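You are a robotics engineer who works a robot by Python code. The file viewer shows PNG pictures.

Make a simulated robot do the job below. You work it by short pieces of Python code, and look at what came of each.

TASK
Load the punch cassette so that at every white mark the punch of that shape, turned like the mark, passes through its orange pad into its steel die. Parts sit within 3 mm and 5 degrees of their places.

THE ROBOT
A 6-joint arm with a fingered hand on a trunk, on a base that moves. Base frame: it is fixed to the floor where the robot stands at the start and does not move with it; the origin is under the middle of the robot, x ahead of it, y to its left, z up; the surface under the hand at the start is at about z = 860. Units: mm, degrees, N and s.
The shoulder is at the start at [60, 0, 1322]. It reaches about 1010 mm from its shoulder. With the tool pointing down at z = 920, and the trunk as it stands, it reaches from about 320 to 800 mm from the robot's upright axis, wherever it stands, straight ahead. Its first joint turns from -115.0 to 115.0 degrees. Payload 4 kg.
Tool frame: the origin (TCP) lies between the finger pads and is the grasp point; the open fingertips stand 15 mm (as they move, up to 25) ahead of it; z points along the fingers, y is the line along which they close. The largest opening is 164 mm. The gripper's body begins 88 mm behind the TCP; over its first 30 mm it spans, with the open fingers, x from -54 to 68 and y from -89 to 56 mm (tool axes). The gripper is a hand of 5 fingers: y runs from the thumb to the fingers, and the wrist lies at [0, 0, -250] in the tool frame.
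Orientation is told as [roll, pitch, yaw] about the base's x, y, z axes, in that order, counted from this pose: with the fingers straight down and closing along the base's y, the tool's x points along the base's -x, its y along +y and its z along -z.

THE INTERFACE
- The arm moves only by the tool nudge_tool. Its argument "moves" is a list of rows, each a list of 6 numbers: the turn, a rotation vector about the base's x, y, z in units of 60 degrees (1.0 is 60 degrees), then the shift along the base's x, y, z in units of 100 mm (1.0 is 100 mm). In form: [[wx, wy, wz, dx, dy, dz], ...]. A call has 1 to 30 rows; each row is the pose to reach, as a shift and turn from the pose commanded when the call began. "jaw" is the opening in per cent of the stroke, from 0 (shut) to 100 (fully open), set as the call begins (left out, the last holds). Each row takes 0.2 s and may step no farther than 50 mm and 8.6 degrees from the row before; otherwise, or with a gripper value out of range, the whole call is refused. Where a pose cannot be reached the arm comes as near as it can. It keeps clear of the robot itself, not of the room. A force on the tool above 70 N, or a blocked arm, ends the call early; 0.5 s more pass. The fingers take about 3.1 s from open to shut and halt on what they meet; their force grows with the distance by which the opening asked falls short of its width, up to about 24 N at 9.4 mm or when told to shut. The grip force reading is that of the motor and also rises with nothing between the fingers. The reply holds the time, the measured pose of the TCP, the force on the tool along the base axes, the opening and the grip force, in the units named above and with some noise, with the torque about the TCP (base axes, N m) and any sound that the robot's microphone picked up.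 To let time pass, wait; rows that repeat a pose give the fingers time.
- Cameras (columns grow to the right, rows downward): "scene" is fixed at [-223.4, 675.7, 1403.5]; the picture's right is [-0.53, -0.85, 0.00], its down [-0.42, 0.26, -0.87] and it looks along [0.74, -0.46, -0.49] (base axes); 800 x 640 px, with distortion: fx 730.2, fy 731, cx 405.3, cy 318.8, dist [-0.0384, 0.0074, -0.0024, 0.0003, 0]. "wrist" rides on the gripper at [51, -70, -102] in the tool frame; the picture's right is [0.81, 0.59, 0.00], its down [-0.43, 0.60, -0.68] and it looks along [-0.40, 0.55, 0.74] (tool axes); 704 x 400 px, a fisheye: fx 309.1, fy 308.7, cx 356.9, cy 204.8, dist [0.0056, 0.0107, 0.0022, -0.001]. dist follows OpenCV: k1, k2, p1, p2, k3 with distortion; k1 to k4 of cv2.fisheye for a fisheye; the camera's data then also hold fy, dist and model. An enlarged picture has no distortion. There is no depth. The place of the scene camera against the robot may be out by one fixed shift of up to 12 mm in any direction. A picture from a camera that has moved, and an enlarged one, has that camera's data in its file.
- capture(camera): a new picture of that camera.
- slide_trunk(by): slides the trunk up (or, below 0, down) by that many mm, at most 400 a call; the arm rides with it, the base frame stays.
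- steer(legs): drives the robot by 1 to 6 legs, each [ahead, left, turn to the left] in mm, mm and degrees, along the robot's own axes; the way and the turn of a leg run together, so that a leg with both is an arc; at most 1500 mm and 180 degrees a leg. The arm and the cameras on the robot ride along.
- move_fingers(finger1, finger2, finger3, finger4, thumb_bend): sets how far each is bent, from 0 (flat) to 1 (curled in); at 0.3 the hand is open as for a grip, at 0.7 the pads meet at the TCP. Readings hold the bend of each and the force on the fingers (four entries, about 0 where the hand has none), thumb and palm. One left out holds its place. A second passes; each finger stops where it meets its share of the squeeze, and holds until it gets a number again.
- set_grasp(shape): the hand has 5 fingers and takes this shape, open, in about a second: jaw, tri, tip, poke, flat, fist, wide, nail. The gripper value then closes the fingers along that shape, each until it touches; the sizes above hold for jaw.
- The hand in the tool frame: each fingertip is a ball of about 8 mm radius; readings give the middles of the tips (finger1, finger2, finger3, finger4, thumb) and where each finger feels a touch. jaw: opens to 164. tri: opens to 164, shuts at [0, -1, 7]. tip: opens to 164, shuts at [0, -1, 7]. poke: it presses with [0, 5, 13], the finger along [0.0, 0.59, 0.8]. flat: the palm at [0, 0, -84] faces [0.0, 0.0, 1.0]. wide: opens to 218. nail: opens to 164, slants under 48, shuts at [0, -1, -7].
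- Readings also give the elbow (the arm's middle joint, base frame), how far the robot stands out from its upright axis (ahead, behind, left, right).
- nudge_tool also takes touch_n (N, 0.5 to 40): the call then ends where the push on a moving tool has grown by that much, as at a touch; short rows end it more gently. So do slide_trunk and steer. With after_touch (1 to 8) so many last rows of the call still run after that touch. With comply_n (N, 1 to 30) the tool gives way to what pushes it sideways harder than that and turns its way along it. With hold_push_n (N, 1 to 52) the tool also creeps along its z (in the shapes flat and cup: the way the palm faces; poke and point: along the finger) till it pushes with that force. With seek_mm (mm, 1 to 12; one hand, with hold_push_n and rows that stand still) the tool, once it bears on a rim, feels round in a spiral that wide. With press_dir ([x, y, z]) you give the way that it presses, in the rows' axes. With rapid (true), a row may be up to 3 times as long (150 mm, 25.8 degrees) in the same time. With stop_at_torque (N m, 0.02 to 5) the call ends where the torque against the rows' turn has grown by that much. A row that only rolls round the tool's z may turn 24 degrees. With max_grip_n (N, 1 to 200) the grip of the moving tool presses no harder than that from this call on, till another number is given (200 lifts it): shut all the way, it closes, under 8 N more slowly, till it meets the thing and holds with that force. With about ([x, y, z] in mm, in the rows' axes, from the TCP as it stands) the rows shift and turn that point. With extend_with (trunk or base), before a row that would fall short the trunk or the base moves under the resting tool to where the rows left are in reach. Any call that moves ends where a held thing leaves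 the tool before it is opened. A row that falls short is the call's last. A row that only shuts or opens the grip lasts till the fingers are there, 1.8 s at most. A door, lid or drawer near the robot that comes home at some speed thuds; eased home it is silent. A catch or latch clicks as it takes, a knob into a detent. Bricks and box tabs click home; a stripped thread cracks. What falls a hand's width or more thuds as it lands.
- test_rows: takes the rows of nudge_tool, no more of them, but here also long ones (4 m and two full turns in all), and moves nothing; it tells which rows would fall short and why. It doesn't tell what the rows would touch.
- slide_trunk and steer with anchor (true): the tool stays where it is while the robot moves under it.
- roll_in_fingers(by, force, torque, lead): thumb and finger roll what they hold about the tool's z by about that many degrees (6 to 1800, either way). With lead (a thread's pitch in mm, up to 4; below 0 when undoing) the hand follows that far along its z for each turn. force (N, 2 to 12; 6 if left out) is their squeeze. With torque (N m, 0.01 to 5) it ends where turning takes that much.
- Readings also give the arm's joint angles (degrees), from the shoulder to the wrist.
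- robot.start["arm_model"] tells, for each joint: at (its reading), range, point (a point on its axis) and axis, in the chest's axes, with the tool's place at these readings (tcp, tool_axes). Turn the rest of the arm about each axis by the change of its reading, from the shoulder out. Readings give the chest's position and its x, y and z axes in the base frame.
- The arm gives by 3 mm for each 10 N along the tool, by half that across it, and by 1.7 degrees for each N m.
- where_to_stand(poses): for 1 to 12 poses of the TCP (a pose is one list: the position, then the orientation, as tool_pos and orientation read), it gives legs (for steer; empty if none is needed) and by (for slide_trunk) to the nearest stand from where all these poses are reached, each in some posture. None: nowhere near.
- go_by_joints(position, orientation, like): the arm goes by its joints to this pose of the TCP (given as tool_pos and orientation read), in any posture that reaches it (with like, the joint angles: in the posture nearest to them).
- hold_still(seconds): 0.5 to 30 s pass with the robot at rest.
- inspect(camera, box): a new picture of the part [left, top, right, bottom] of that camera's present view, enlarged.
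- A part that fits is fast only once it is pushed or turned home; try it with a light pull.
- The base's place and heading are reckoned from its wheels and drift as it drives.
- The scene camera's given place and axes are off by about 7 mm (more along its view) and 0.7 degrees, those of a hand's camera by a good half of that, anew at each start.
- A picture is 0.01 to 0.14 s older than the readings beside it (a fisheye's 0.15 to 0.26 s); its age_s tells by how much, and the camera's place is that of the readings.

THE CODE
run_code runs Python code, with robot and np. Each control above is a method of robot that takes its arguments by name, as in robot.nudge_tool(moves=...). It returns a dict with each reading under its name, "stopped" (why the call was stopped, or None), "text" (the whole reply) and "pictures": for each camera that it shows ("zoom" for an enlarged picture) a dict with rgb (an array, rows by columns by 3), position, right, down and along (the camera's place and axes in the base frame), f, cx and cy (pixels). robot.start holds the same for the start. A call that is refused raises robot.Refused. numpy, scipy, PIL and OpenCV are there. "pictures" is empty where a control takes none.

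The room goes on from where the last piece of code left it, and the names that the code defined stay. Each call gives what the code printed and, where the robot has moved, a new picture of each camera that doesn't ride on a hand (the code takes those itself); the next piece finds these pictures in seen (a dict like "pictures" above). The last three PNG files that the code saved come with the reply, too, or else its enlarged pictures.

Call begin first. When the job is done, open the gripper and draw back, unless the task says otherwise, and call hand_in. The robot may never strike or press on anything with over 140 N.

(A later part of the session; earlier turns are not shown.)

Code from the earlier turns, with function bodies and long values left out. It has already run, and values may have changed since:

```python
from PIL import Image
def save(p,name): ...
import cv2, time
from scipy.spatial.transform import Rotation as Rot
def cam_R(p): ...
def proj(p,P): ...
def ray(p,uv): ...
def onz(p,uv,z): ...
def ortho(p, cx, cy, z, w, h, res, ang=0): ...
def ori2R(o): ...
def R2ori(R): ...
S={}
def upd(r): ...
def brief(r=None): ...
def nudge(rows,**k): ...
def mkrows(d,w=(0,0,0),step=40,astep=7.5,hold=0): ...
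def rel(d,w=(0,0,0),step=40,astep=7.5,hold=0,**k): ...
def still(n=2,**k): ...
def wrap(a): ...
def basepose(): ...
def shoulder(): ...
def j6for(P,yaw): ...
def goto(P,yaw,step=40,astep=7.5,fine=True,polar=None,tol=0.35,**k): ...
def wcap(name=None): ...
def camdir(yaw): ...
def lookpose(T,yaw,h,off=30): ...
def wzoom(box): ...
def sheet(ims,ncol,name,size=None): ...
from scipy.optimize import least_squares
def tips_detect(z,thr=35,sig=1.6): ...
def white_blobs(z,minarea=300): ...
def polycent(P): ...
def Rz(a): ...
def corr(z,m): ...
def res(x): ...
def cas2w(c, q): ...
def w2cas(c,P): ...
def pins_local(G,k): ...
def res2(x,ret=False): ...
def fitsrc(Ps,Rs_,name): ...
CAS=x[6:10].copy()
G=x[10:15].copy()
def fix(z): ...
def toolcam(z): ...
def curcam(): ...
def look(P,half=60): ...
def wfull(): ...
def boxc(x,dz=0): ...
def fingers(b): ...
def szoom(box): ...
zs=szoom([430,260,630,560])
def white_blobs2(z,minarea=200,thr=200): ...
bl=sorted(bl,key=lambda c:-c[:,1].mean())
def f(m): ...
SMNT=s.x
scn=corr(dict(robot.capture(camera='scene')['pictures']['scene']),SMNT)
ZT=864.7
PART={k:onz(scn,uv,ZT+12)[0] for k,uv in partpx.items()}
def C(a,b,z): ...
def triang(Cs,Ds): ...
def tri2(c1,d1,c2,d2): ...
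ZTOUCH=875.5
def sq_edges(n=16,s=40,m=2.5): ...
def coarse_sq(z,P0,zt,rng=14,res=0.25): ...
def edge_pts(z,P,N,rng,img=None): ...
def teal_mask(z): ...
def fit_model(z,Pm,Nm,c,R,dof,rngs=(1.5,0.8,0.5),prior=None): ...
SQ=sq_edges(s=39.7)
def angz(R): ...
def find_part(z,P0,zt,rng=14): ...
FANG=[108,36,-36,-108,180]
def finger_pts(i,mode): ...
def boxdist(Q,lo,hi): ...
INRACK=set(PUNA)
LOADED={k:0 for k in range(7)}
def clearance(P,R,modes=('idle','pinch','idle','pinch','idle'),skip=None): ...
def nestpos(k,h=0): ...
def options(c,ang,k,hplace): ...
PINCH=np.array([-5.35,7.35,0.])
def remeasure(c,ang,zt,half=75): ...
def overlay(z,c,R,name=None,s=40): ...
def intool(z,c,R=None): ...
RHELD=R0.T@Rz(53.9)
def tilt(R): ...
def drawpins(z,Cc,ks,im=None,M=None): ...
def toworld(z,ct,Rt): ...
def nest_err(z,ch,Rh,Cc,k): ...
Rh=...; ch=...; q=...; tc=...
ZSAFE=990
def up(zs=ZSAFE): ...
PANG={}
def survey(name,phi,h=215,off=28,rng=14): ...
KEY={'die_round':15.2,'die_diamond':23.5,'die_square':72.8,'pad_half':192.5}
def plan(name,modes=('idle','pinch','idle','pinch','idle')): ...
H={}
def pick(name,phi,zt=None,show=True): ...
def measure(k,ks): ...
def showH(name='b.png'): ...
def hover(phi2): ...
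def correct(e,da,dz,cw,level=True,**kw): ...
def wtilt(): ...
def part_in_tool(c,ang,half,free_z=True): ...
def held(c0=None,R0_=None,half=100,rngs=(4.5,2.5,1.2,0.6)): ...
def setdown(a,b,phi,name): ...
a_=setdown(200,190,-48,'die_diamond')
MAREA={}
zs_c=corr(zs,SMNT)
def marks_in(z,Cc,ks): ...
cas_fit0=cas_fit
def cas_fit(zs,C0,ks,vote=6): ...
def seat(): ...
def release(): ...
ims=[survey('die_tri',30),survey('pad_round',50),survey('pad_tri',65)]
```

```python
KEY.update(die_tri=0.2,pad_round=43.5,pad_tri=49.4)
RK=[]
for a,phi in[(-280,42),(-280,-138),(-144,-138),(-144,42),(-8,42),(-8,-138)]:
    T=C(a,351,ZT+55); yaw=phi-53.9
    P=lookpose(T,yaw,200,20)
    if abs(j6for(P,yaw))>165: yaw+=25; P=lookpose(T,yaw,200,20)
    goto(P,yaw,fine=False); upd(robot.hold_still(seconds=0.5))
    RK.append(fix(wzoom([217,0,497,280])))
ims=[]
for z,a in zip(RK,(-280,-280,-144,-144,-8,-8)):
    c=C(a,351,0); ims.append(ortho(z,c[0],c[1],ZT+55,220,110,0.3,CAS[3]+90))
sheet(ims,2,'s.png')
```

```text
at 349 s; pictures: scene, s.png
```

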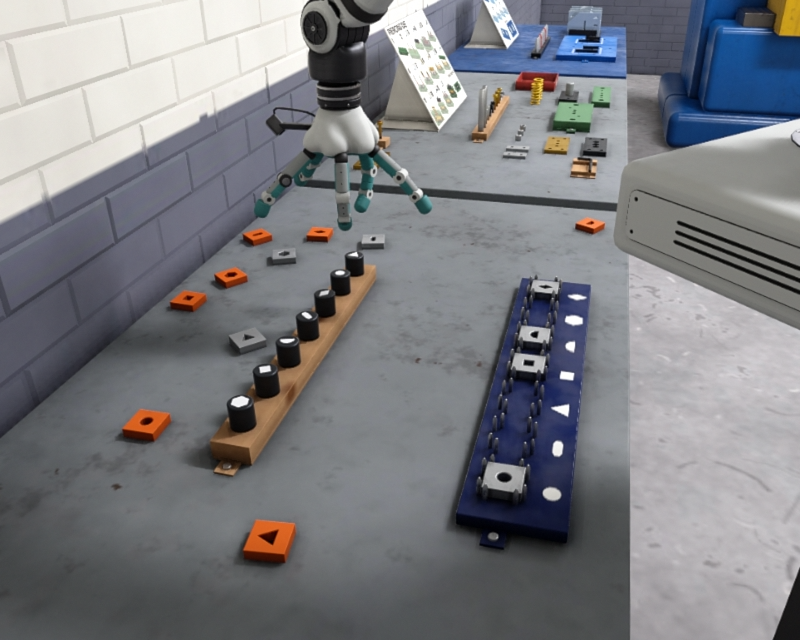

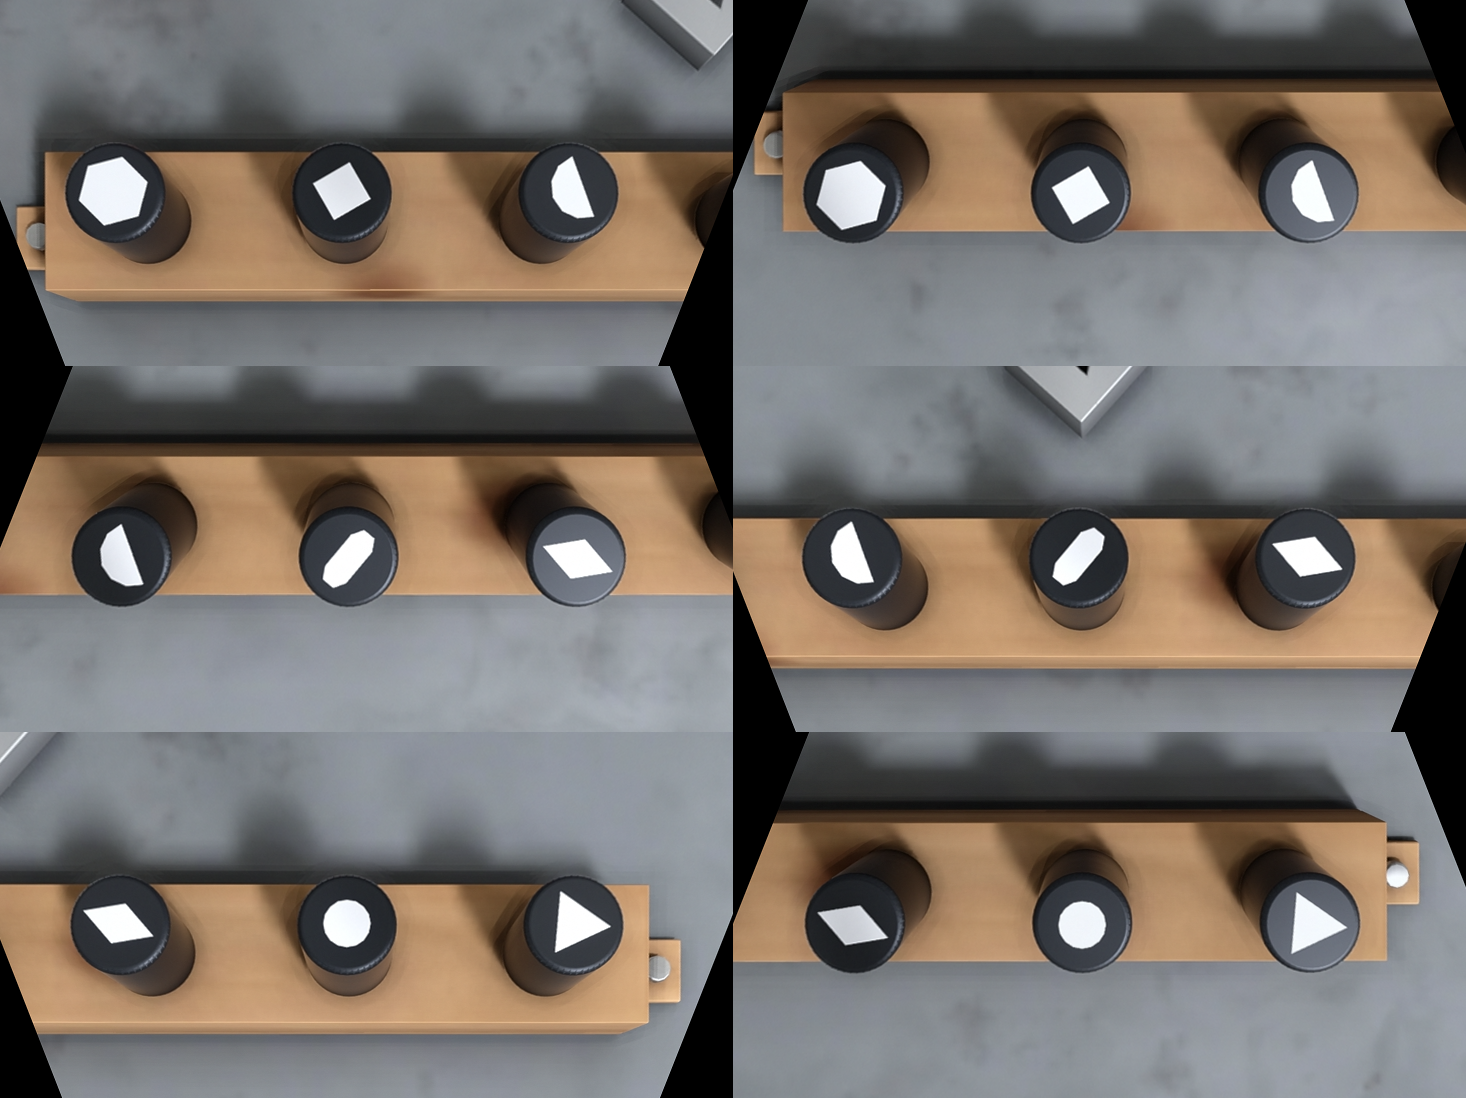

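```python
PUNA={'hex':-355,'square':-287,'half':-219,'oblong':-150.5,'diamond':-82,'round':-14,'tri':54}; PUNB=348.3
def clearance(P,R,modes=('idle','pinch','idle','pinch','idle'),skip=None):
    out={}
    Q=np.vstack([finger_pts(i,m) for i,m in enumerate(modes)])@R.T+P
    Qi=np.vstack([finger_pts(i,m) for i,m in enumerate(modes) if m!='pinch'])@R.T+P
    def loc(Q): q=w2cas(CAS,Q); q[:,2]=Q[:,2]-(ZTOUCH-14.3); return q
    q=loc(Q); qi=loc(Qi); rf=10
    out['rack']=boxdist(q,[-384,324,0],[86,373,25]).min()-rf
    out['pun']=min([99]+[np.hypot(np.maximum(np.hypot(q[:,0]-PUNA[k],q[:,1]-PUNB)-15,0),np.maximum(q[:,2]-55,0)).min()-rf for k in INRACK if k!=skip])
    out['wall']=655-q[:,1].max()-rf
    pp=np.vstack([pins_local(G,k) for k in range(7)])
    out['pins']=np.hypot(np.maximum(np.linalg.norm(qi[:,None,:2]-pp[None,:,:2],axis=2)-2.5,0),np.maximum(qi[:,2]-35,0)[:,None]).min()-rf
    out['load']=min([99]+[boxdist(qi,[(k-5)*G[0]-20,G[1]-20,0],[(k-5)*G[0]+20,G[1]+20,16+12*min(n,2)]).min()-rf for k,n in LOADED.items() if n>0]+[np.hypot(np.maximum(np.hypot(q[:,0]-(k-5)*G[0],q[:,1]-G[1])-15,0),np.maximum(q[:,2]-71,0)).min()-rf for k,n in LOADED.items() if n>2])
    return {k:round(float(v)) for k,v in out.items()}
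o=plan('die_tri'); print(o)
for j in range(4):
    phi=0.2+90*j; yaw=phi-53.9; P=np.r_[PART['die_tri'][:2],ZTOUCH+1.5]-9.1*camdir(yaw)
    print(phi,[ (i,w2cas(CAS,finger_pts(i,'idle')[-1]@ori2R([0,0,yaw]).T+P)[:2].round()) for i in(0,2,4)],clearance(P,ori2R([0,0,yaw])))
for n in('pad_round','pad_tri','pad_half'): plan(n)
```

```text
die_tri reach 694.0 298.0
   (90.2, np.float64(132.0), -93, -133, -4, 11, 'rack')
[(0.2, np.float64(42.0), -2, -42, -6, 57, 'pun'), (90.2, np.float64(132.0), -93, -133, -4, 11, 'rack'), (-179.8, np.float64(-138.0), 177, 139, -10, 57, 'pun'), (-89.8, np.float64(-48.0), 88, 50, -8, 11, 'rack')]
0.2 [(0, array([-276.,  408.])), (2, array([-81., 523.])), (4, array([-172.,  315.]))] {'rack': -1, 'pun': -6, 'wall': 122, 'pins': 230, 'load': 99}
90.2 [(0, array([-122.,  318.])), (2, array([-236.,  514.])), (4, array([-28., 423.]))] {'rack': -4, 'pun': -3, 'wall': 131, 'pins': 233, 'load': 99}
180.2 [(0, array([-31., 473.])), (2, array([-227.,  358.])), (4, array([-136.,  566.]))] {'rack': -8, 'pun': -10, 'wall': 79, 'pins': 273, 'load': 99}
270.2 [(0, array([-186.,  563.])), (2, array([-72., 367.])), (4, array([-279.,  458.]))] {'rack': -8, 'pun': -3, 'wall': 82, 'pins': 283, 'load': 99}
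pad_round reach 727.0 319.0
   (133.5, np.float64(132.0), -120, -106, 23, 41, 'rack')
   (133.5, np.float64(-138.0), -120, 165, 23, 65, 'rack')
   (133.5, np.float64(-48.0), -120, 77, 23, 19, 'rack')
   (133.5, np.float64(42.0), -120, -13, 23, 65, 'rack')
   (-46.5, np.float64(-48.0), 62, 77, 38, 19, 'rack')
   (-46.5, np.float64(42.0), 62, -13, 38, 65, 'rack')
   (-46.5, np.float64(132.0), 62, -106, 38, 41, 'rack')
   (-46.5, np.float64(-138.0), 62, 165, 38, 65, 'rack')
pad_tri reach 556.0 298.0
   (49.4, np.float64(42.0), -17, -42, 67, 65, 'rack')
   (139.4, np.float64(132.0), -109, -133, 3, 19, 'rack')
   (-130.6, np.float64(-138.0), 162, 139, 42, 65, 'rack')
   (-40.6, np.float64(-48.0), 73, 50, 45, 19, 'rack')
pad_half reach 687.0 345.0
   (-167.5, np.float64(42.0), 104, -68, 99, 65, 'pun')
   (-77.5, np.float64(132.0), 14, -158, 99, 19, 'pun')
   (12.5, np.float64(-138.0), -77, 114, 99, 65, 'pun')
   (102.5, np.float64(-48.0), -167, 24, 99, 19, 'pun')
at 349 s; pictures: none, as the robot has not moved
```

```python
def finger_pts(i,mode):
    prof={'idle':[(42,-80),(119,-11)],'pinch':[(42,-80),(64,-36),(52,-10),(37,6)],'near':[(42,-80),(71,-38),(63,-12),(49,7)],'grip':[(42,-80),(58,-35),(44,-9),(24,6)]}[mode]
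    a=np.radians(FANG[i]); out=[]
    for (r0,z0),(r1,z1) in zip(prof[:-1],prof[1:]):
        for t in np.linspace(0,1,10): r=r0+(r1-r0)*t; out.append([r*np.sin(a),r*np.cos(a),z0+(z1-z0)*t])
    return np.array(out)
def pick(name,phi,zt=None,idle=(0,0,0),lift=20):
    zt=ZT+12 if zt is None else zt
    c=PART[name].copy(); c[2]=zt; ang=phi; yaw=phi-53.9
    up()
    for i in range(3 if max(idle)>0 else 1): fingers([idle[0],0.565,idle[1],0.565,idle[2]])
    P=np.r_[c[:2],ZSAFE]-9.1*camdir(yaw); goto(P,yaw,fine=False)
    z=look(c,70); c,a,q=find_part(z,c,zt,10); ang=phi+((a-phi+45)%90-45); yaw=ang-53.9
    assert abs(ang-phi)<6 and q[0]>40,(c,a,q)
    P=np.r_[c[:2],zt+26]-9.1*camdir(yaw)
    modes=['near' if idle[0] else 'idle','pinch','near' if idle[1] else 'idle','pinch','near' if idle[2] else 'idle']
    cl=clearance(P-[0,0,25],ori2R([0,0,yaw]),modes); print(cl); assert min(cl.values())>3
    r=goto(P,yaw,step=20,fine=False)
    assert not r['stopped']
    z,c,ang,q=part_in_tool(c,ang,80); ct=intool(z,c); print('pre',ct,round(ang,1),q)
    assert abs(ct[2]-26)<6 and np.linalg.norm(ct[:2]-PINCH[:2])<6
    e=S['R']@np.r_[(ct-PINCH)[:2],0]; w=np.degrees(Rot.from_matrix(ori2R([0,0,ang-53.9])@S['R'].T).as_rotvec())
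    rel([e[0],e[1],-(ct[2]-14)],w,step=8)
    r=rel([0,0,-12.0],step=3,touch_n=3)
    for it in range(3):
        z,c,ang,q=part_in_tool(c,ang,100); ct=intool(z,c); print('at',ct,round(ang,1),q)
        if it==2 or not(np.linalg.norm(ct[:2]-PINCH[:2])>1.2 or abs(ct[2]-1.2)>1.0): break
        e=0.8*S['R']@np.r_[(ct-PINCH)[:2],0]; rel([e[0],e[1],-0.8*(ct[2]-1.2)],step=2,touch_n=3)
    for b in(0.59,0.61,0.64,0.68): r=fingers([None,b,None,b,None])
    brief()
    r=rel([0,0,lift],step=2,hold=2); brief()
    z,tc,ch,Rh,q=held(np.array([-3.7,6.1,7.0]),RHELD); print('held',ch,tilt(Rh),q)
    H.update(ch=ch,Rh=Rh,name=name); im=overlay(tc,ch,Rh,'a.png')
    assert min(r['finger forces'][1],r['finger forces'][3])>2
    if max(idle)>0:
        rel([0,0,ZSAFE-S['p'][2]],step=15)
        for i in range(2): fingers([0,None,0,None,0])
        brief(); print(S['r']['bend'])
plan('die_tri',('idle','pinch','near','pinch','idle'))
pick('die_tri',-89.8,idle=(0,0.5,0)); hover(-48)
```

```text
die_tri reach 694.0 298.0
   (90.2, np.float64(132.0), -93, -133, -4, 11, 'rack')
   (-89.8, np.float64(-48.0), 88, 50, 14, 11, 'rack')
{'rack': 15, 'pun': 28, 'wall': 81, 'pins': 316, 'load': 99}
pre [-6.91  7.16 30.98] -90.2 (64, 0.061)
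STOPPED: stopped in row 4: the force on the tool changed by as much as was asked; the commanded pose now lies on the row's line, as far along as the tool got
at [-5.57  7.14  2.6 ] -89.9 (64, 0.038)
at [-5.09  7.28  2.37] -89.9 (64, 0.048)
at [-4.94  7.43  2.09] -89.8 (64, 0.063)
t 364.3 pos [638.4, 398.5, 880.2] ori [0.1, 0.2, -144.1] F [-1.3, 1.2, 11.9] M [-0.08, 0.0, -0.07] open 125.1 gf 12.5 ff [0.0, 13.1, 0.0, 11.6, 0.0, 0.1]
t 366.9 pos [636.0, 397.2, 896.2] ori [-0.1, 0.0, -144.0] F [0.1, -0.1, -1.0] M [0.01, 0.03, -0.04] open 125.1 gf 4.3 ff [0.0, 4.4, 0.0, 4.3, 0.0, 0.1]
held [-3.15  8.37  9.33] [-1.75 -5.43  7.94] (50, 0.043)
t 370.8 pos [637.0, 398.3, 987.5] ori [-0.1, 0.0, -144.0] F [0.3, -0.5, -2.1] M [0.05, 0.01, 0.02] open 125.1 gf 2.3 ff [0.0, 2.8, 0.0, 2.6, 0.0, 0.0]
[0.0, 0.56, 0.14, 0.58, 0.0]
STOPPED: stopped in row 7: the held thing left the tool; the commanded pose is now the measured one
Traceback (most recent call last):
  File "code42", line 41, in <module>
    pick('die_tri',-89.8,idle=(0,0.5,0)); hover(-48)
                                          ~~~~~^^^^^
  File "code32", line 60, in hover
    r=goto(P,yaw,step=25,astep=6,fine=False); assert not r['stopped']
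                                                     ^^^^^^^^^^^^^^^^
AssertionError
at 373 s; pictures: scene, a.png
```

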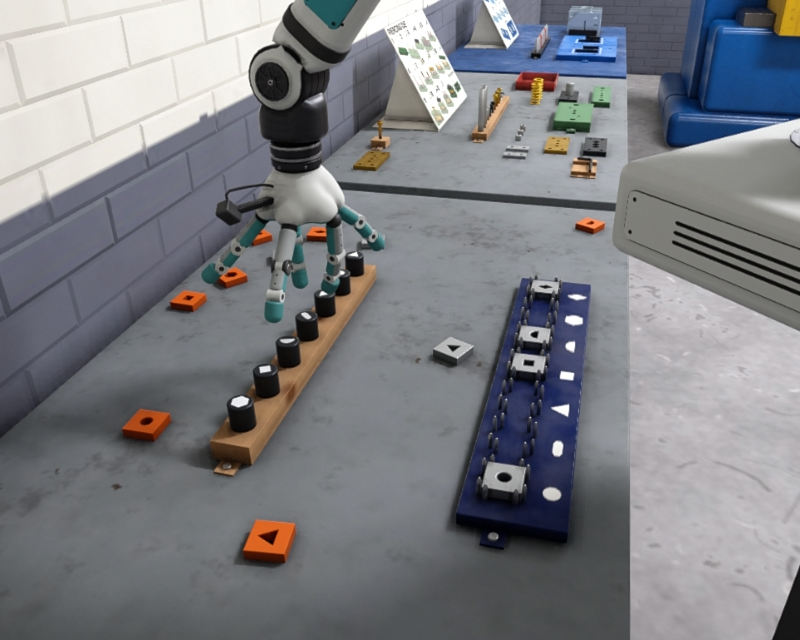

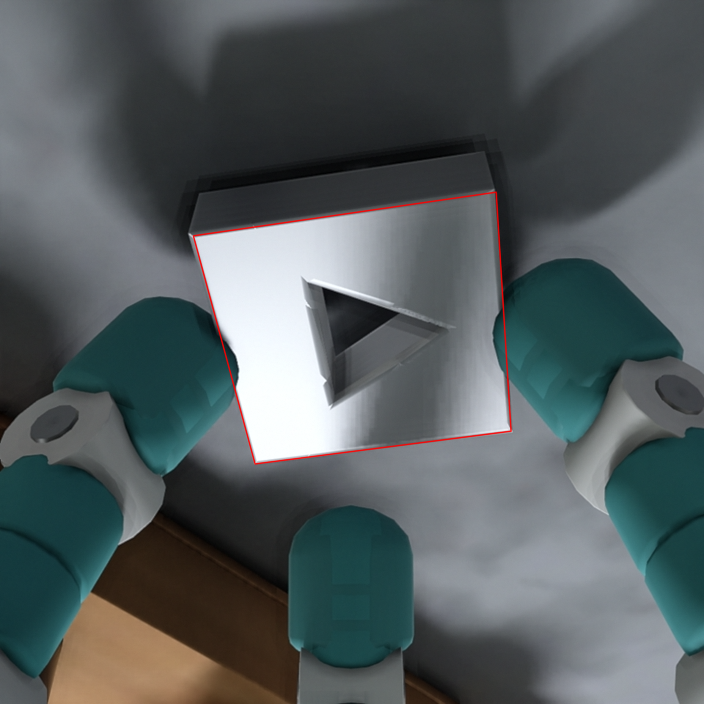

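```python
print(S['r']['text'])
old_tri=ims  # not the survey; keep the earlier grip picture on disk
import shutil; shutil.copy('a.png','tri_before.png')
fingers([0,0.565,0,0.565,0]); fingers([0,0.565,0,0.565,0])
PART['die_tri']=onz(scn,(453,347),ZT+12)[0]; print(PART['die_tri'],w2cas(CAS,PART['die_tri']))
o1=survey('die_tri',0)
c=PART['die_tri']; z=look(c,45); o2=ortho(z,c[0],c[1],c[2],50,50,0.07,PANG['die_tri'])
Image.fromarray(o2).save('o.png')
zz=szoom([190,230,400,480]); save(zz,'z1.png')
```

```text
time: 372.5
tool_pos: [537.0, 334.0, 988.4]
orientation: [0.1, -0.1, -133.8]
ft_force: [-0.6, 0.1, -0.5]
moment: [0.01, 0.01, 0.05]
opening: 125.1
grasp_force: 0.2
shape: fingers
bend: [0.0, 0.57, 0.05, 0.62, 0.0]
finger forces: [0.0, 0.0, 0.1, 0.1, 0.1, 0.1]
fingertips: [[113.1, -37.0, -10.8], [16.2, 20.4, 16.0], [-67.9, 95.4, -9.5], [-22.0, 10.2, 11.5], [0.2, -119.3, -12.5]]
joint angles: [-35.0, 48.5, 0.0, 91.7, -0.1, 39.7, 78.8]
elbow: [296.0, 165.6, 1524.3]
joints allow a turn about the tool's z of: [90.0, -250.0]
trunk travel left (down, up): [-850.0, 140.0]
robot x, y, heading: [-0.8, -3.4, -0.3]
stands out: [601.0, 308.0, 456.0, 308.0]
chest position: [3.1, 2.9, 1322.5]
chest axes: [[1.0, 0.0, -0.0024], [0.0, 1.0, -0.0027], [0.0024, 0.0027, 1.0]]
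stopped in row 7: the held thing left the tool; the commanded pose is now the measured one
[454.78 164.87 876.7 ] [-108.32  155.34   -3.45]
die_tri [453.6  164.49 876.7 ] 18.5 (64, 0.07) [-108.83  154.21   -3.45]
at 378 s; pictures: scene, tri_before.png, o.png, z1.png
```

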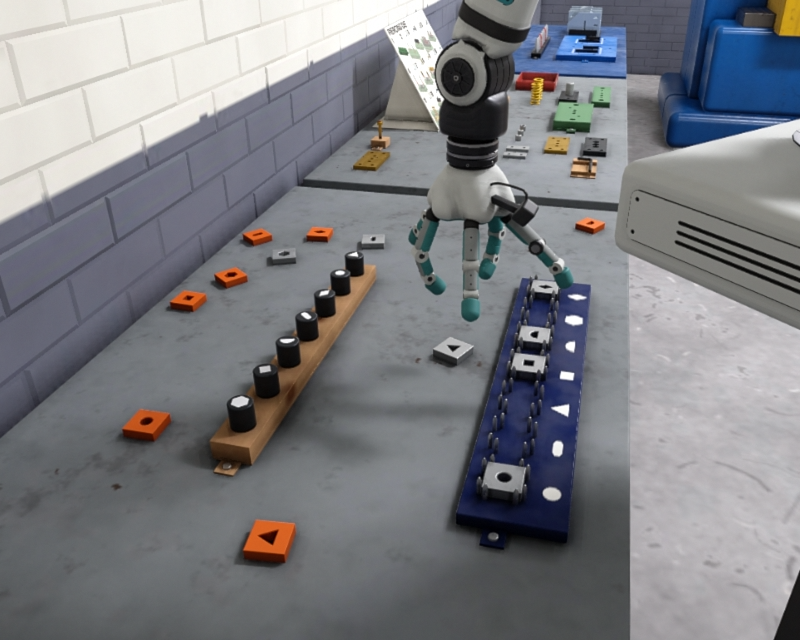

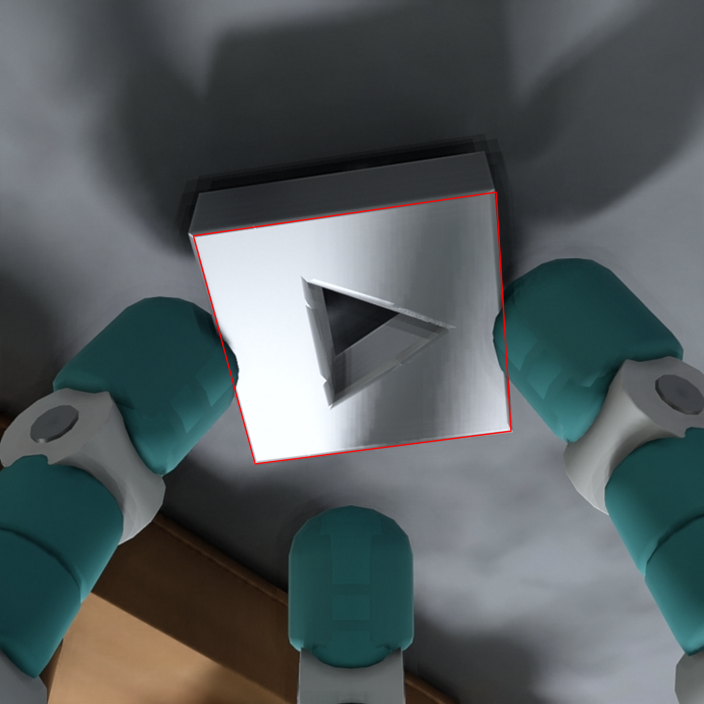

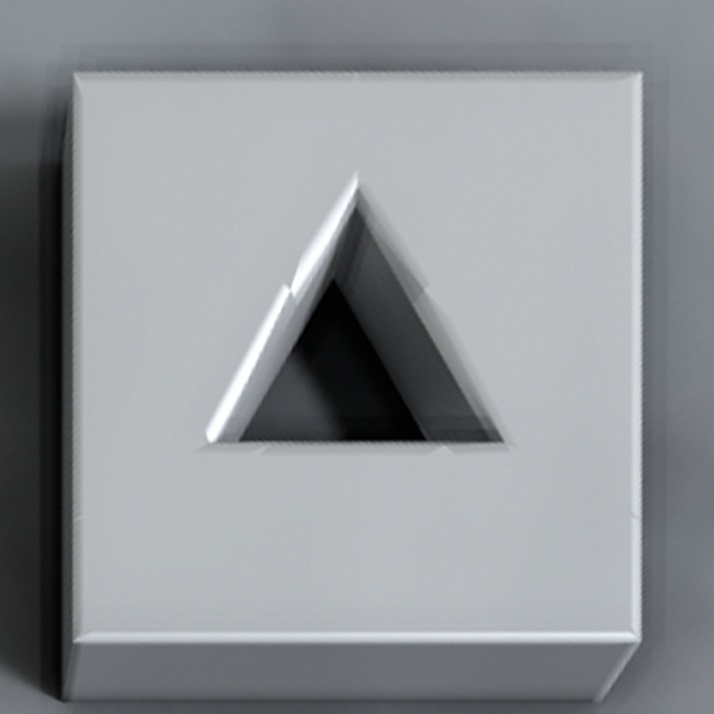

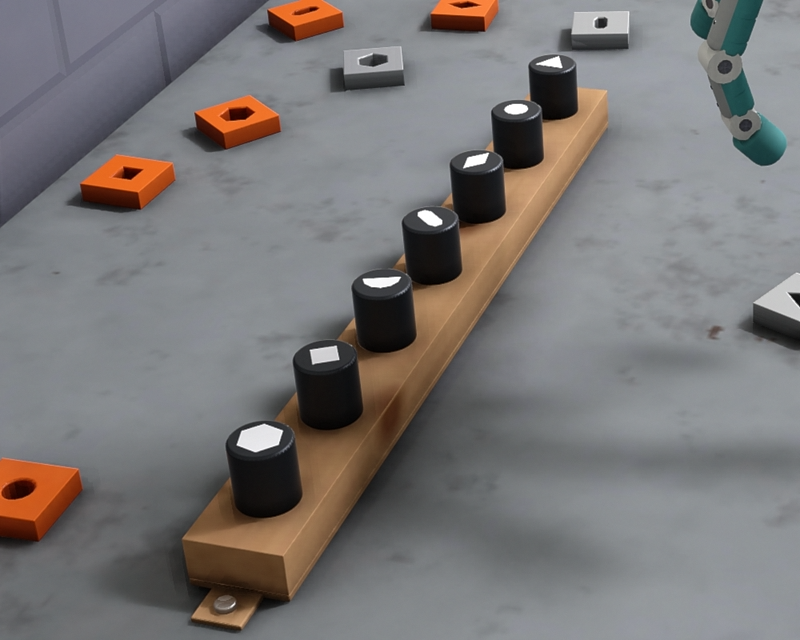

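```python
KEY['die_tri']=18.5
plan('die_tri')
def approach(name,phi,zt=None,idle=(0,0,0)):
    zt=ZT+12 if zt is None else zt
    c=PART[name].copy(); c[2]=zt; ang=phi; yaw=phi-53.9
    up()
    for i in range(3 if max(idle)>0 else 1): fingers([idle[0],0.565,idle[1],0.565,idle[2]])
    P=np.r_[c[:2],ZSAFE]-9.1*camdir(yaw); goto(P,yaw,fine=False)
    z=look(c,70); c,a,q=find_part(z,c,zt,10); ang=phi+((a-phi+45)%90-45); yaw=ang-53.9
    assert abs(ang-phi)<6 and q[0]>40,(c,a,q)
    P=np.r_[c[:2],zt+26]-9.1*camdir(yaw)
    modes=['near' if idle[0] else 'idle','pinch','near' if idle[1] else 'idle','pinch','near' if idle[2] else 'idle']
    cl=clearance(P-[0,0,25],ori2R([0,0,yaw]),modes); print(cl); assert min(cl.values())>3
    r=goto(P,yaw,step=20,fine=False)
    assert not r['stopped']
    z,c,ang,q=part_in_tool(c,ang,80); ct=intool(z,c); print('pre',ct,round(ang,1),q)
    assert abs(ct[2]-26)<6 and np.linalg.norm(ct[:2]-PINCH[:2])<6
    e=S['R']@np.r_[(ct-PINCH)[:2],0]; w=np.degrees(Rot.from_matrix(ori2R([0,0,ang-53.9])@S['R'].T).as_rotvec())
    rel([e[0],e[1],-(ct[2]-14)],w,step=8)
    r=rel([0,0,-11.5],step=3,touch_n=3)
    for it in range(3):
        z,c,ang,q=part_in_tool(c,ang,100); ct=intool(z,c); print('at',ct,round(ang,1),q)
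        if it==2 or not(np.linalg.norm(ct[:2]-PINCH[:2])>1.2 or abs(ct[2]-1.2)>1.0): break
        e=0.8*S['R']@np.r_[(ct-PINCH)[:2],0]; rel([e[0],e[1],-0.8*(ct[2]-1.2)],step=2,touch_n=3)
    H['name']=name
def fstate(tag=''):
    r=S['r']; print(tag,r['bend'],r['finger forces'],r['fingertips'][1],r['fingertips'][3],'F',r['ft_force'])
approach('die_tri',18.5)
for b in(0.59,0.605,0.615):
    fingers([None,b,None,b,None]); fstate(b)
rel([0,0,5],step=1,hold=2); fstate('lift')
z,tc,ch,Rh,q=held(np.array([-4.7,7,2.0]),RHELD); print('held',ch,tilt(Rh),q); overlay(tc,ch,Rh,'a.png')
upd(robot.hold_still(seconds=5)); fstate('5s')
z,tc,ch,Rh,q=held(ch,Rh); print('held',ch,tilt(Rh),q)
```

```text
die_tri reach 426.0 299.0
   (108.5, np.float64(132.0), -123, -133, -3, 11, 'pins')
   (-71.5, np.float64(-48.0), 59, 50, 26, 11, 'pins')
{'rack': 58, 'pun': 68, 'wall': 388, 'pins': -7, 'load': -10}
Traceback (most recent call last):
  File "code44", line 29, in <module>
    approach('die_tri',18.5)
    ~~~~~~~~^^^^^^^^^^^^^^^^
  File "code44", line 14, in approach
    cl=clearance(P-[0,0,25],ori2R([0,0,yaw]),modes); print(cl); assert min(cl.values())>3
                                                                       ^^^^^^^^^^^^^^^^^^
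AssertionError
at 380 s; pictures: scene, 474_zoom.png
```

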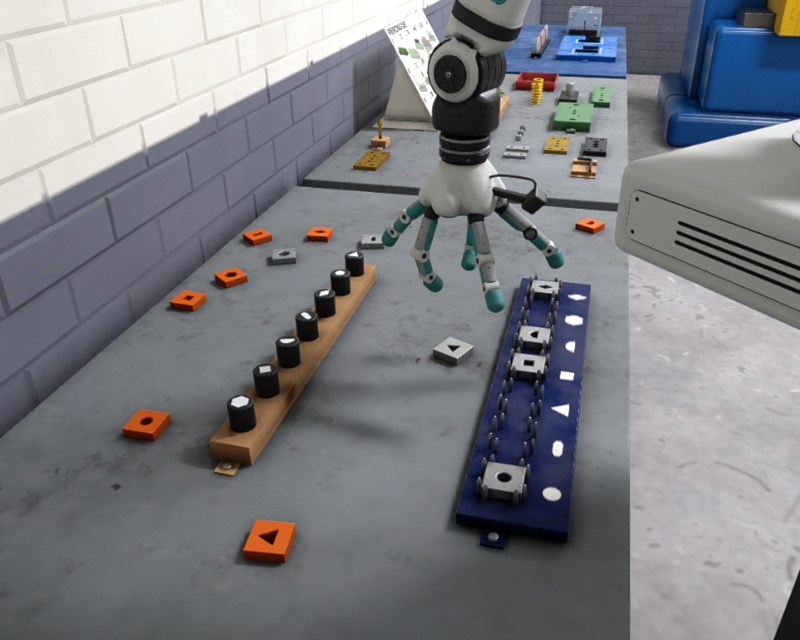

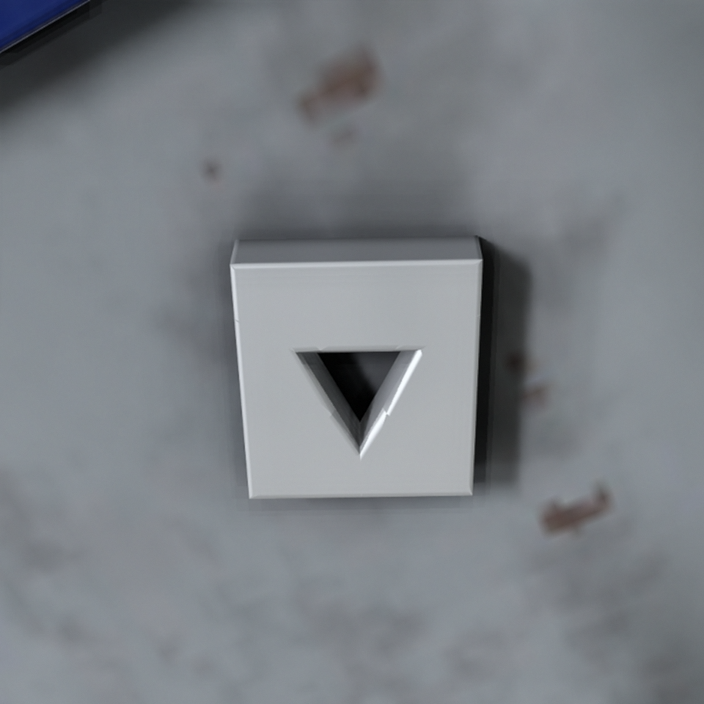

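```python
approach('die_tri',-71.5)
for b in(0.59,0.605,0.615):
    fingers([None,b,None,b,None]); fstate(b)
rel([0,0,5],step=1,hold=2); fstate('lift')
z,tc,ch,Rh,q=held(np.array([-4.7,7,2.0]),RHELD); print('held',ch,tilt(Rh),q); overlay(tc,ch,Rh,'a.png')
upd(robot.hold_still(seconds=5)); fstate('5s')
z,tc,ch,Rh,q=held(ch,Rh); print('held',ch,tilt(Rh),q)
```

```text
{'rack': 49, 'pun': 61, 'wall': 380, 'pins': 17, 'load': 40}
pre [-6.09  8.7  28.67] -72.6 (64, 0.079)
at [-5.51  6.79  2.27] -71.9 (64, 0.062)
at [-6.22  7.33  1.65] -72.0 (64, 0.086)
0.59 [0.0, 0.59, 0.05, 0.59, 0.0] [0.0, 0.0, 0.0, 0.3, 0.1, 0.0] [19.5, 25.7, 6.1] [-30.1, -10.0, 6.0] F [-0.8, -1.0, 0.4]
0.605 [0.0, 0.59, 0.05, 0.6, 0.0] [0.0, 0.0, 0.1, 0.3, 0.0, 0.0] [19.2, 23.8, 6.3] [-28.6, -7.5, 4.8] F [0.0, -0.6, -0.1]
0.615 [0.0, 0.62, 0.05, 0.59, 0.0] [0.1, 2.4, 0.0, 2.5, 0.0, 0.1] [14.5, 21.9, 5.6] [-31.0, -4.4, 6.5] F [-0.3, -0.3, -0.8]
lift [0.0, 0.6, 0.05, 0.6, 0.0] [0.1, 3.0, 0.1, 2.8, 0.0, 0.1] [17.4, 23.5, 5.9] [-28.9, -2.7, 5.4] F [-0.6, -0.4, -0.6]
held [-4.41  8.7  -0.61] [ 0.03 -1.57  9.41] (50, 0.011)
5s [0.0, 0.6, 0.05, 0.6, 0.0] [0.0, 3.0, 0.0, 2.9, 0.0, 0.0] [17.4, 23.5, 5.9] [-28.9, -2.7, 5.4] F [0.3, 0.1, -2.2]
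held [-4.4   8.67 -0.64] [ 0.12 -1.59  9.42] (50, 0.032)
at 399 s; pictures: scene, a.png
```

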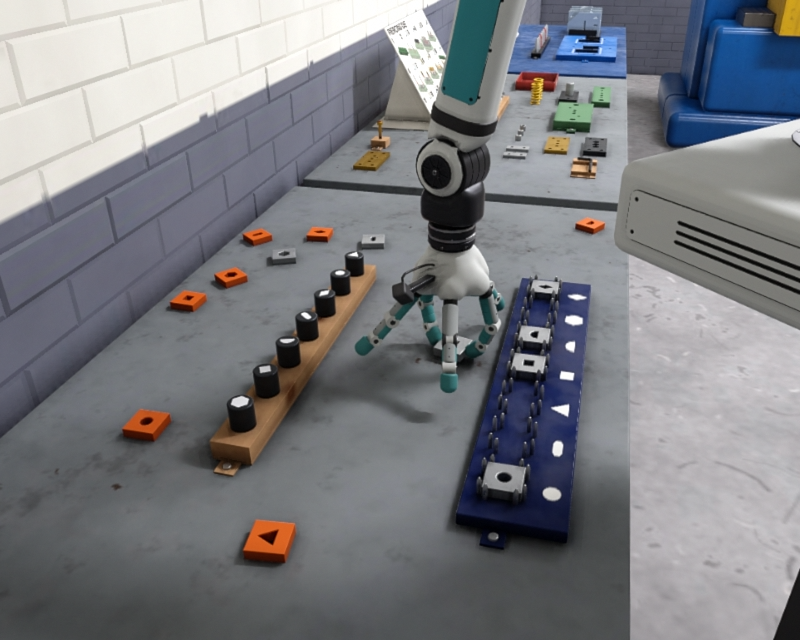

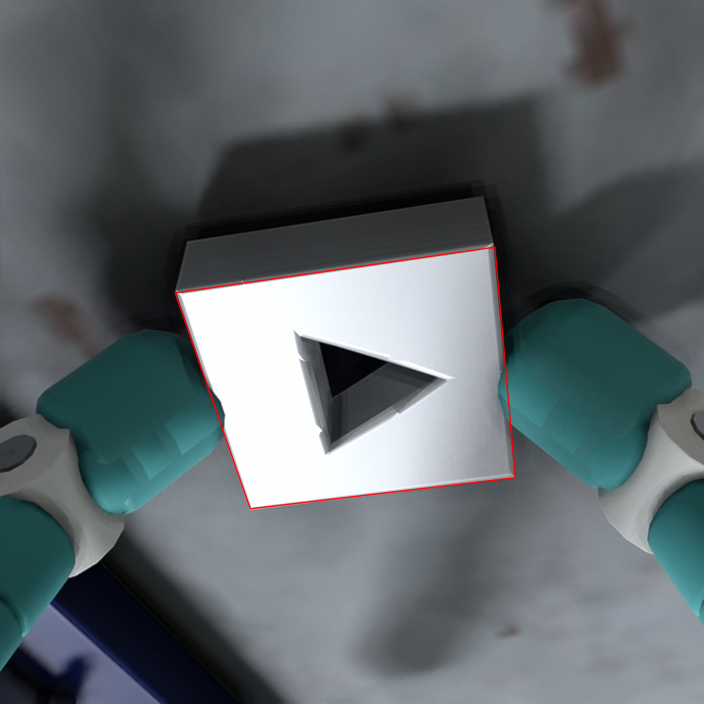

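```python
def hstate(c0=(-4.5,7,3.)):
    z,tc,ch,Rh,q=held(np.array(c0),RHELD); print('   held',ch,tilt(Rh),q); H.update(ch=ch,Rh=Rh,z=z,tc=tc); return ch,Rh
r=rel([0,0,-7],step=1,touch_n=2,hold=1); fstate('down')
fingers([None,0.56,None,0.56,None]); fstate('open')
z,tc,ch,Rh,q=held(ch,Rh); cw,Rw=toworld(z,ch,Rh); PART['die_tri']=np.r_[cw[:2],ZT+12]; phi=angz(Rw); print(cw,phi)
rel([0,0,30],step=6); up()
upd(robot.set_grasp(shape='tip')); print(S['r']['fingertips'])
for i in range(3): fingers([0,0.565,0,0.565,0]); print(S['r']['bend'],S['r']['fingertips'])
PINCH=np.array([-5.35,7.35,0])+0.7*np.array([0.809,0.588,0])
approach('die_tri',phi)
for b in(0.59,0.61,0.64):
    fingers([None,b,None,b,None]); fstate(b)
rel([0,0,8],step=1,hold=2); fstate('lift'); hstate((-4,6.5,6)); overlay(H['tc'],H['ch'],H['Rh'],'a.png')
```

```text
STOPPED: stopped in row 7: the force on the tool changed by as much as was asked; the commanded pose now lies on the row's line, as far along as the tool got
down [0.0, 0.6, 0.05, 0.61, 0.0] [0.1, 6.5, 0.0, 3.6, 0.0, 0.1] [17.0, 21.9, 7.7] [-23.5, -13.5, 8.0] F [1.6, -0.8, 5.6]
open [0.0, 0.55, 0.05, 0.57, 0.0] [0.0, 9.4, 0.0, 1.1, 0.0, 0.0] [22.3, 29.1, 10.1] [-28.1, -20.4, 8.9] F [2.6, -0.8, 11.0]
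[456.69 163.79 880.43] -79.07774774794925
STOPPED: stopped in row 3: the held thing left the tool; the commanded pose is now the measured one
[[108.9, -36.4, -6.9], [52.1, 72.8, 7.7], [-53.0, 73.5, 6.2], [-110.7, -35.9, -8.5], [-0.7, -89.4, 7.1]]
[0.07, 0.48, 0.02, 0.33, 0.0] [[111.7, -35.4, -10.2], [29.5, 40.0, 13.3], [-68.4, 94.9, -9.7], [-78.5, -24.8, 11.8], [0.5, -118.9, -13.7]]
[0.07, 0.56, 0.01, 0.35, 0.01] [[111.7, -35.4, -10.2], [21.2, 29.8, 5.6], [-69.6, 94.9, -10.8], [-72.3, -23.8, 13.5], [0.5, -118.9, -13.7]]
[0.07, 0.56, 0.01, 0.41, 0.0] [[111.7, -35.4, -10.2], [21.7, 30.0, 5.7], [-69.6, 94.9, -10.8], [-62.3, -19.7, 15.1], [0.5, -118.9, -13.7]]
{'rack': 42, 'pun': 53, 'wall': 373, 'pins': 16, 'load': 36}
pre [-6.33  6.65 29.89] -79.2 (64, 0.068)
at [-5.03  6.99  2.98] -79.1 (64, 0.019)
at [-4.53  7.38  0.58] -79.0 (64, 0.042)
0.59 [0.07, 0.59, 0.0, 0.59, 0.0] [0.1, 2.1, 0.0, 0.0, 0.0, 0.0] [17.2, 25.4, 5.7] [-30.0, -9.3, 6.2] F [0.7, 0.6, 1.9]
0.61 [0.07, 0.6, 0.0, 0.61, 0.0] [0.0, 4.3, 0.0, 5.1, 0.0, 0.0] [16.1, 24.6, 6.4] [-25.1, -8.5, 5.4] F [-1.4, -0.7, 1.7]
0.64 [0.07, 0.59, 0.0, 0.61, 0.0] [0.0, 10.1, 0.0, 11.3, 0.1, 0.0] [16.9, 25.0, 8.5] [-23.0, -8.1, 8.7] F [-2.4, -2.0, 11.5]
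lift [0.07, 0.57, 0.0, 0.64, 0.0] [0.0, 5.3, 0.0, 5.1, 0.0, 0.0] [19.8, 25.9, 10.7] [-19.0, -6.6, 5.6] F [0.3, -0.4, -1.4]
   held [-3.04  8.81  6.28] [ 4.55 -1.33  6.72] (49, 0.078)
at 421 s; pictures: scene, a.png
```

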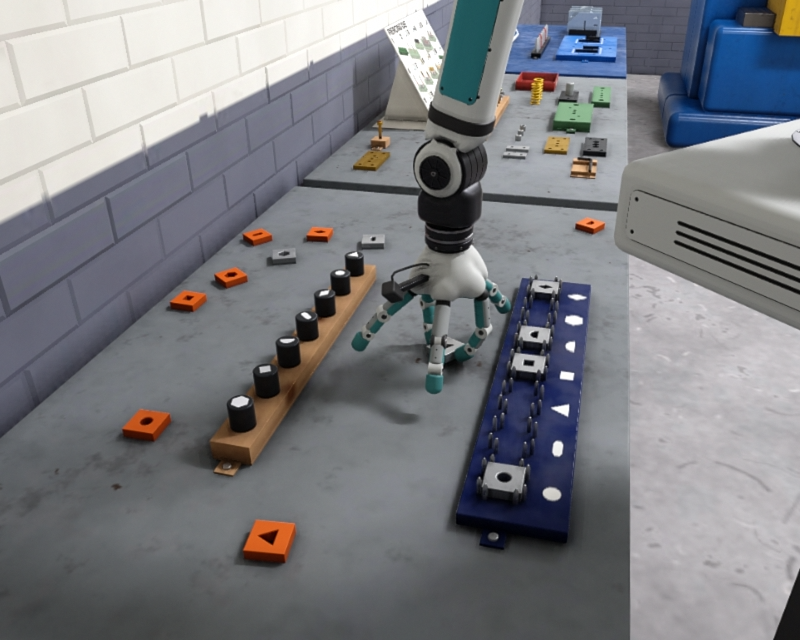

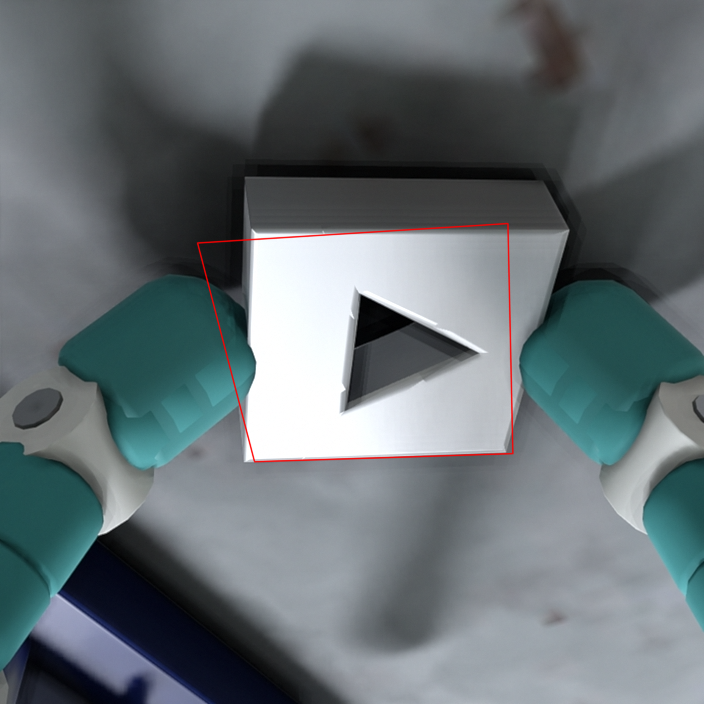

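```python
def held2(c0,R0_):
    """multi-start fit of the held plate"""
    z=look(S['p']+S['R']@np.array([-4,7,4.]),100); tc=toolcam(z); best=None
    lat=np.array([0.809,0.588,0]); fw=np.array([-0.588,0.809,0])
    img=cv2.GaussianBlur(np.asarray(z['rgb']).astype(np.float32),(0,0),1.0)
    for d in[(0,0),(4,0),(-4,0),(0,4),(0,-4)]:
        c,R,q=fit_model(tc,*SQ,np.array(c0)+d[0]*lat+d[1]*fw,R0_,[0,1,2,3,4,5],rngs=(4.5,2.5,1.2,0.6))
        uv,st=edge_pts(tc,SQ[0]@R.T+c,SQ[1]@R.T,0.4,img); s_=np.minimum(st,2.5).sum()
        if best is None or s_>best[0]+2: best=(s_,c,R,q)
    return z,tc,best[1],best[2],best[3]+(round(best[0]),)
def hstate(c0=(-4.5,7,3.)):
    z,tc,ch,Rh,q=held2(np.array(c0),RHELD); print('   held',ch,tilt(Rh),q); H.update(ch=ch,Rh=Rh,z=z,tc=tc); return ch,Rh
hstate((-3,8,6))
r=rel([0,0,-9],step=1,touch_n=2,hold=1); fstate('down')
fingers([None,0.56,None,0.56,None]); fstate('open')
fingers([None,0.56,None,0.56,None]); fstate('open')
ch,Rh=hstate((-3,8,5)); cw,Rw=toworld(H['z'],ch,Rh); PART['die_tri']=np.r_[cw[:2],ZT+12]; phi=angz(Rw); print(cw,phi)
rel([0,0,30],step=6); up()
for i in range(2): fingers([0,None,0,None,0]); print(S['r']['bend'])
for b in(0.5,0.565,0.565): fingers([None,b,None,b,None]); fstate(b)
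```

```text
held [1.67 8.68 2.71] [-7.78  1.08 -5.56] (49, 0.004, 154)
STOPPED: stopped in row 5: the force on the tool changed by as much as was asked; the commanded pose now lies on the row's line, as far along as the tool got
down [0.07, 0.57, 0.0, 0.62, 0.0] [0.1, 4.2, 0.0, 4.4, 0.0, 0.0] [19.3, 23.6, 11.1] [-23.1, -6.4, 8.5] F [0.2, 0.4, 0.7]
open [0.07, 0.57, 0.0, 0.57, 0.0] [0.0, 1.5, 0.0, 0.0, 0.1, 0.0] [20.5, 25.3, 12.3] [-32.7, -9.3, 9.4] F [1.5, -0.5, 0.8]
open [0.07, 0.56, 0.0, 0.56, 0.0] [0.0, 1.4, 0.0, 0.1, 0.0, 0.0] [20.5, 25.3, 12.3] [-35.0, -12.6, 7.3] F [0.3, 0.2, 2.2]
   held [-1.84  7.83  5.25] [-0.35  0.45  1.14] (64, 0.014, 160)
[455.76 170.87 876.07] -78.14664163091403
[0.07, 0.56, 0.0, 0.56, 0.0]
[0.07, 0.56, 0.0, 0.56, 0.0]
0.5 [0.07, 0.5, 0.0, 0.5, 0.0] [0.0, 0.0, 0.0, 0.0, 0.0, 0.0] [29.4, 38.8, 7.8] [-46.4, -15.3, 7.5] F [-0.5, -0.4, 0.3]
0.565 [0.07, 0.56, 0.0, 0.56, 0.0] [0.0, 0.0, 0.0, 0.1, 0.1, 0.0] [21.5, 30.3, 7.2] [-35.6, -12.0, 7.3] F [0.1, -0.6, -0.5]
0.565 [0.07, 0.56, 0.0, 0.56, 0.0] [0.0, 0.1, 0.0, 0.0, 0.0, 0.0] [21.5, 30.3, 7.2] [-35.6, -12.0, 7.3] F [-0.4, -0.1, 0.2]
at 433 s; pictures: scene, 519_zoom.png, 523_zoom.png
```

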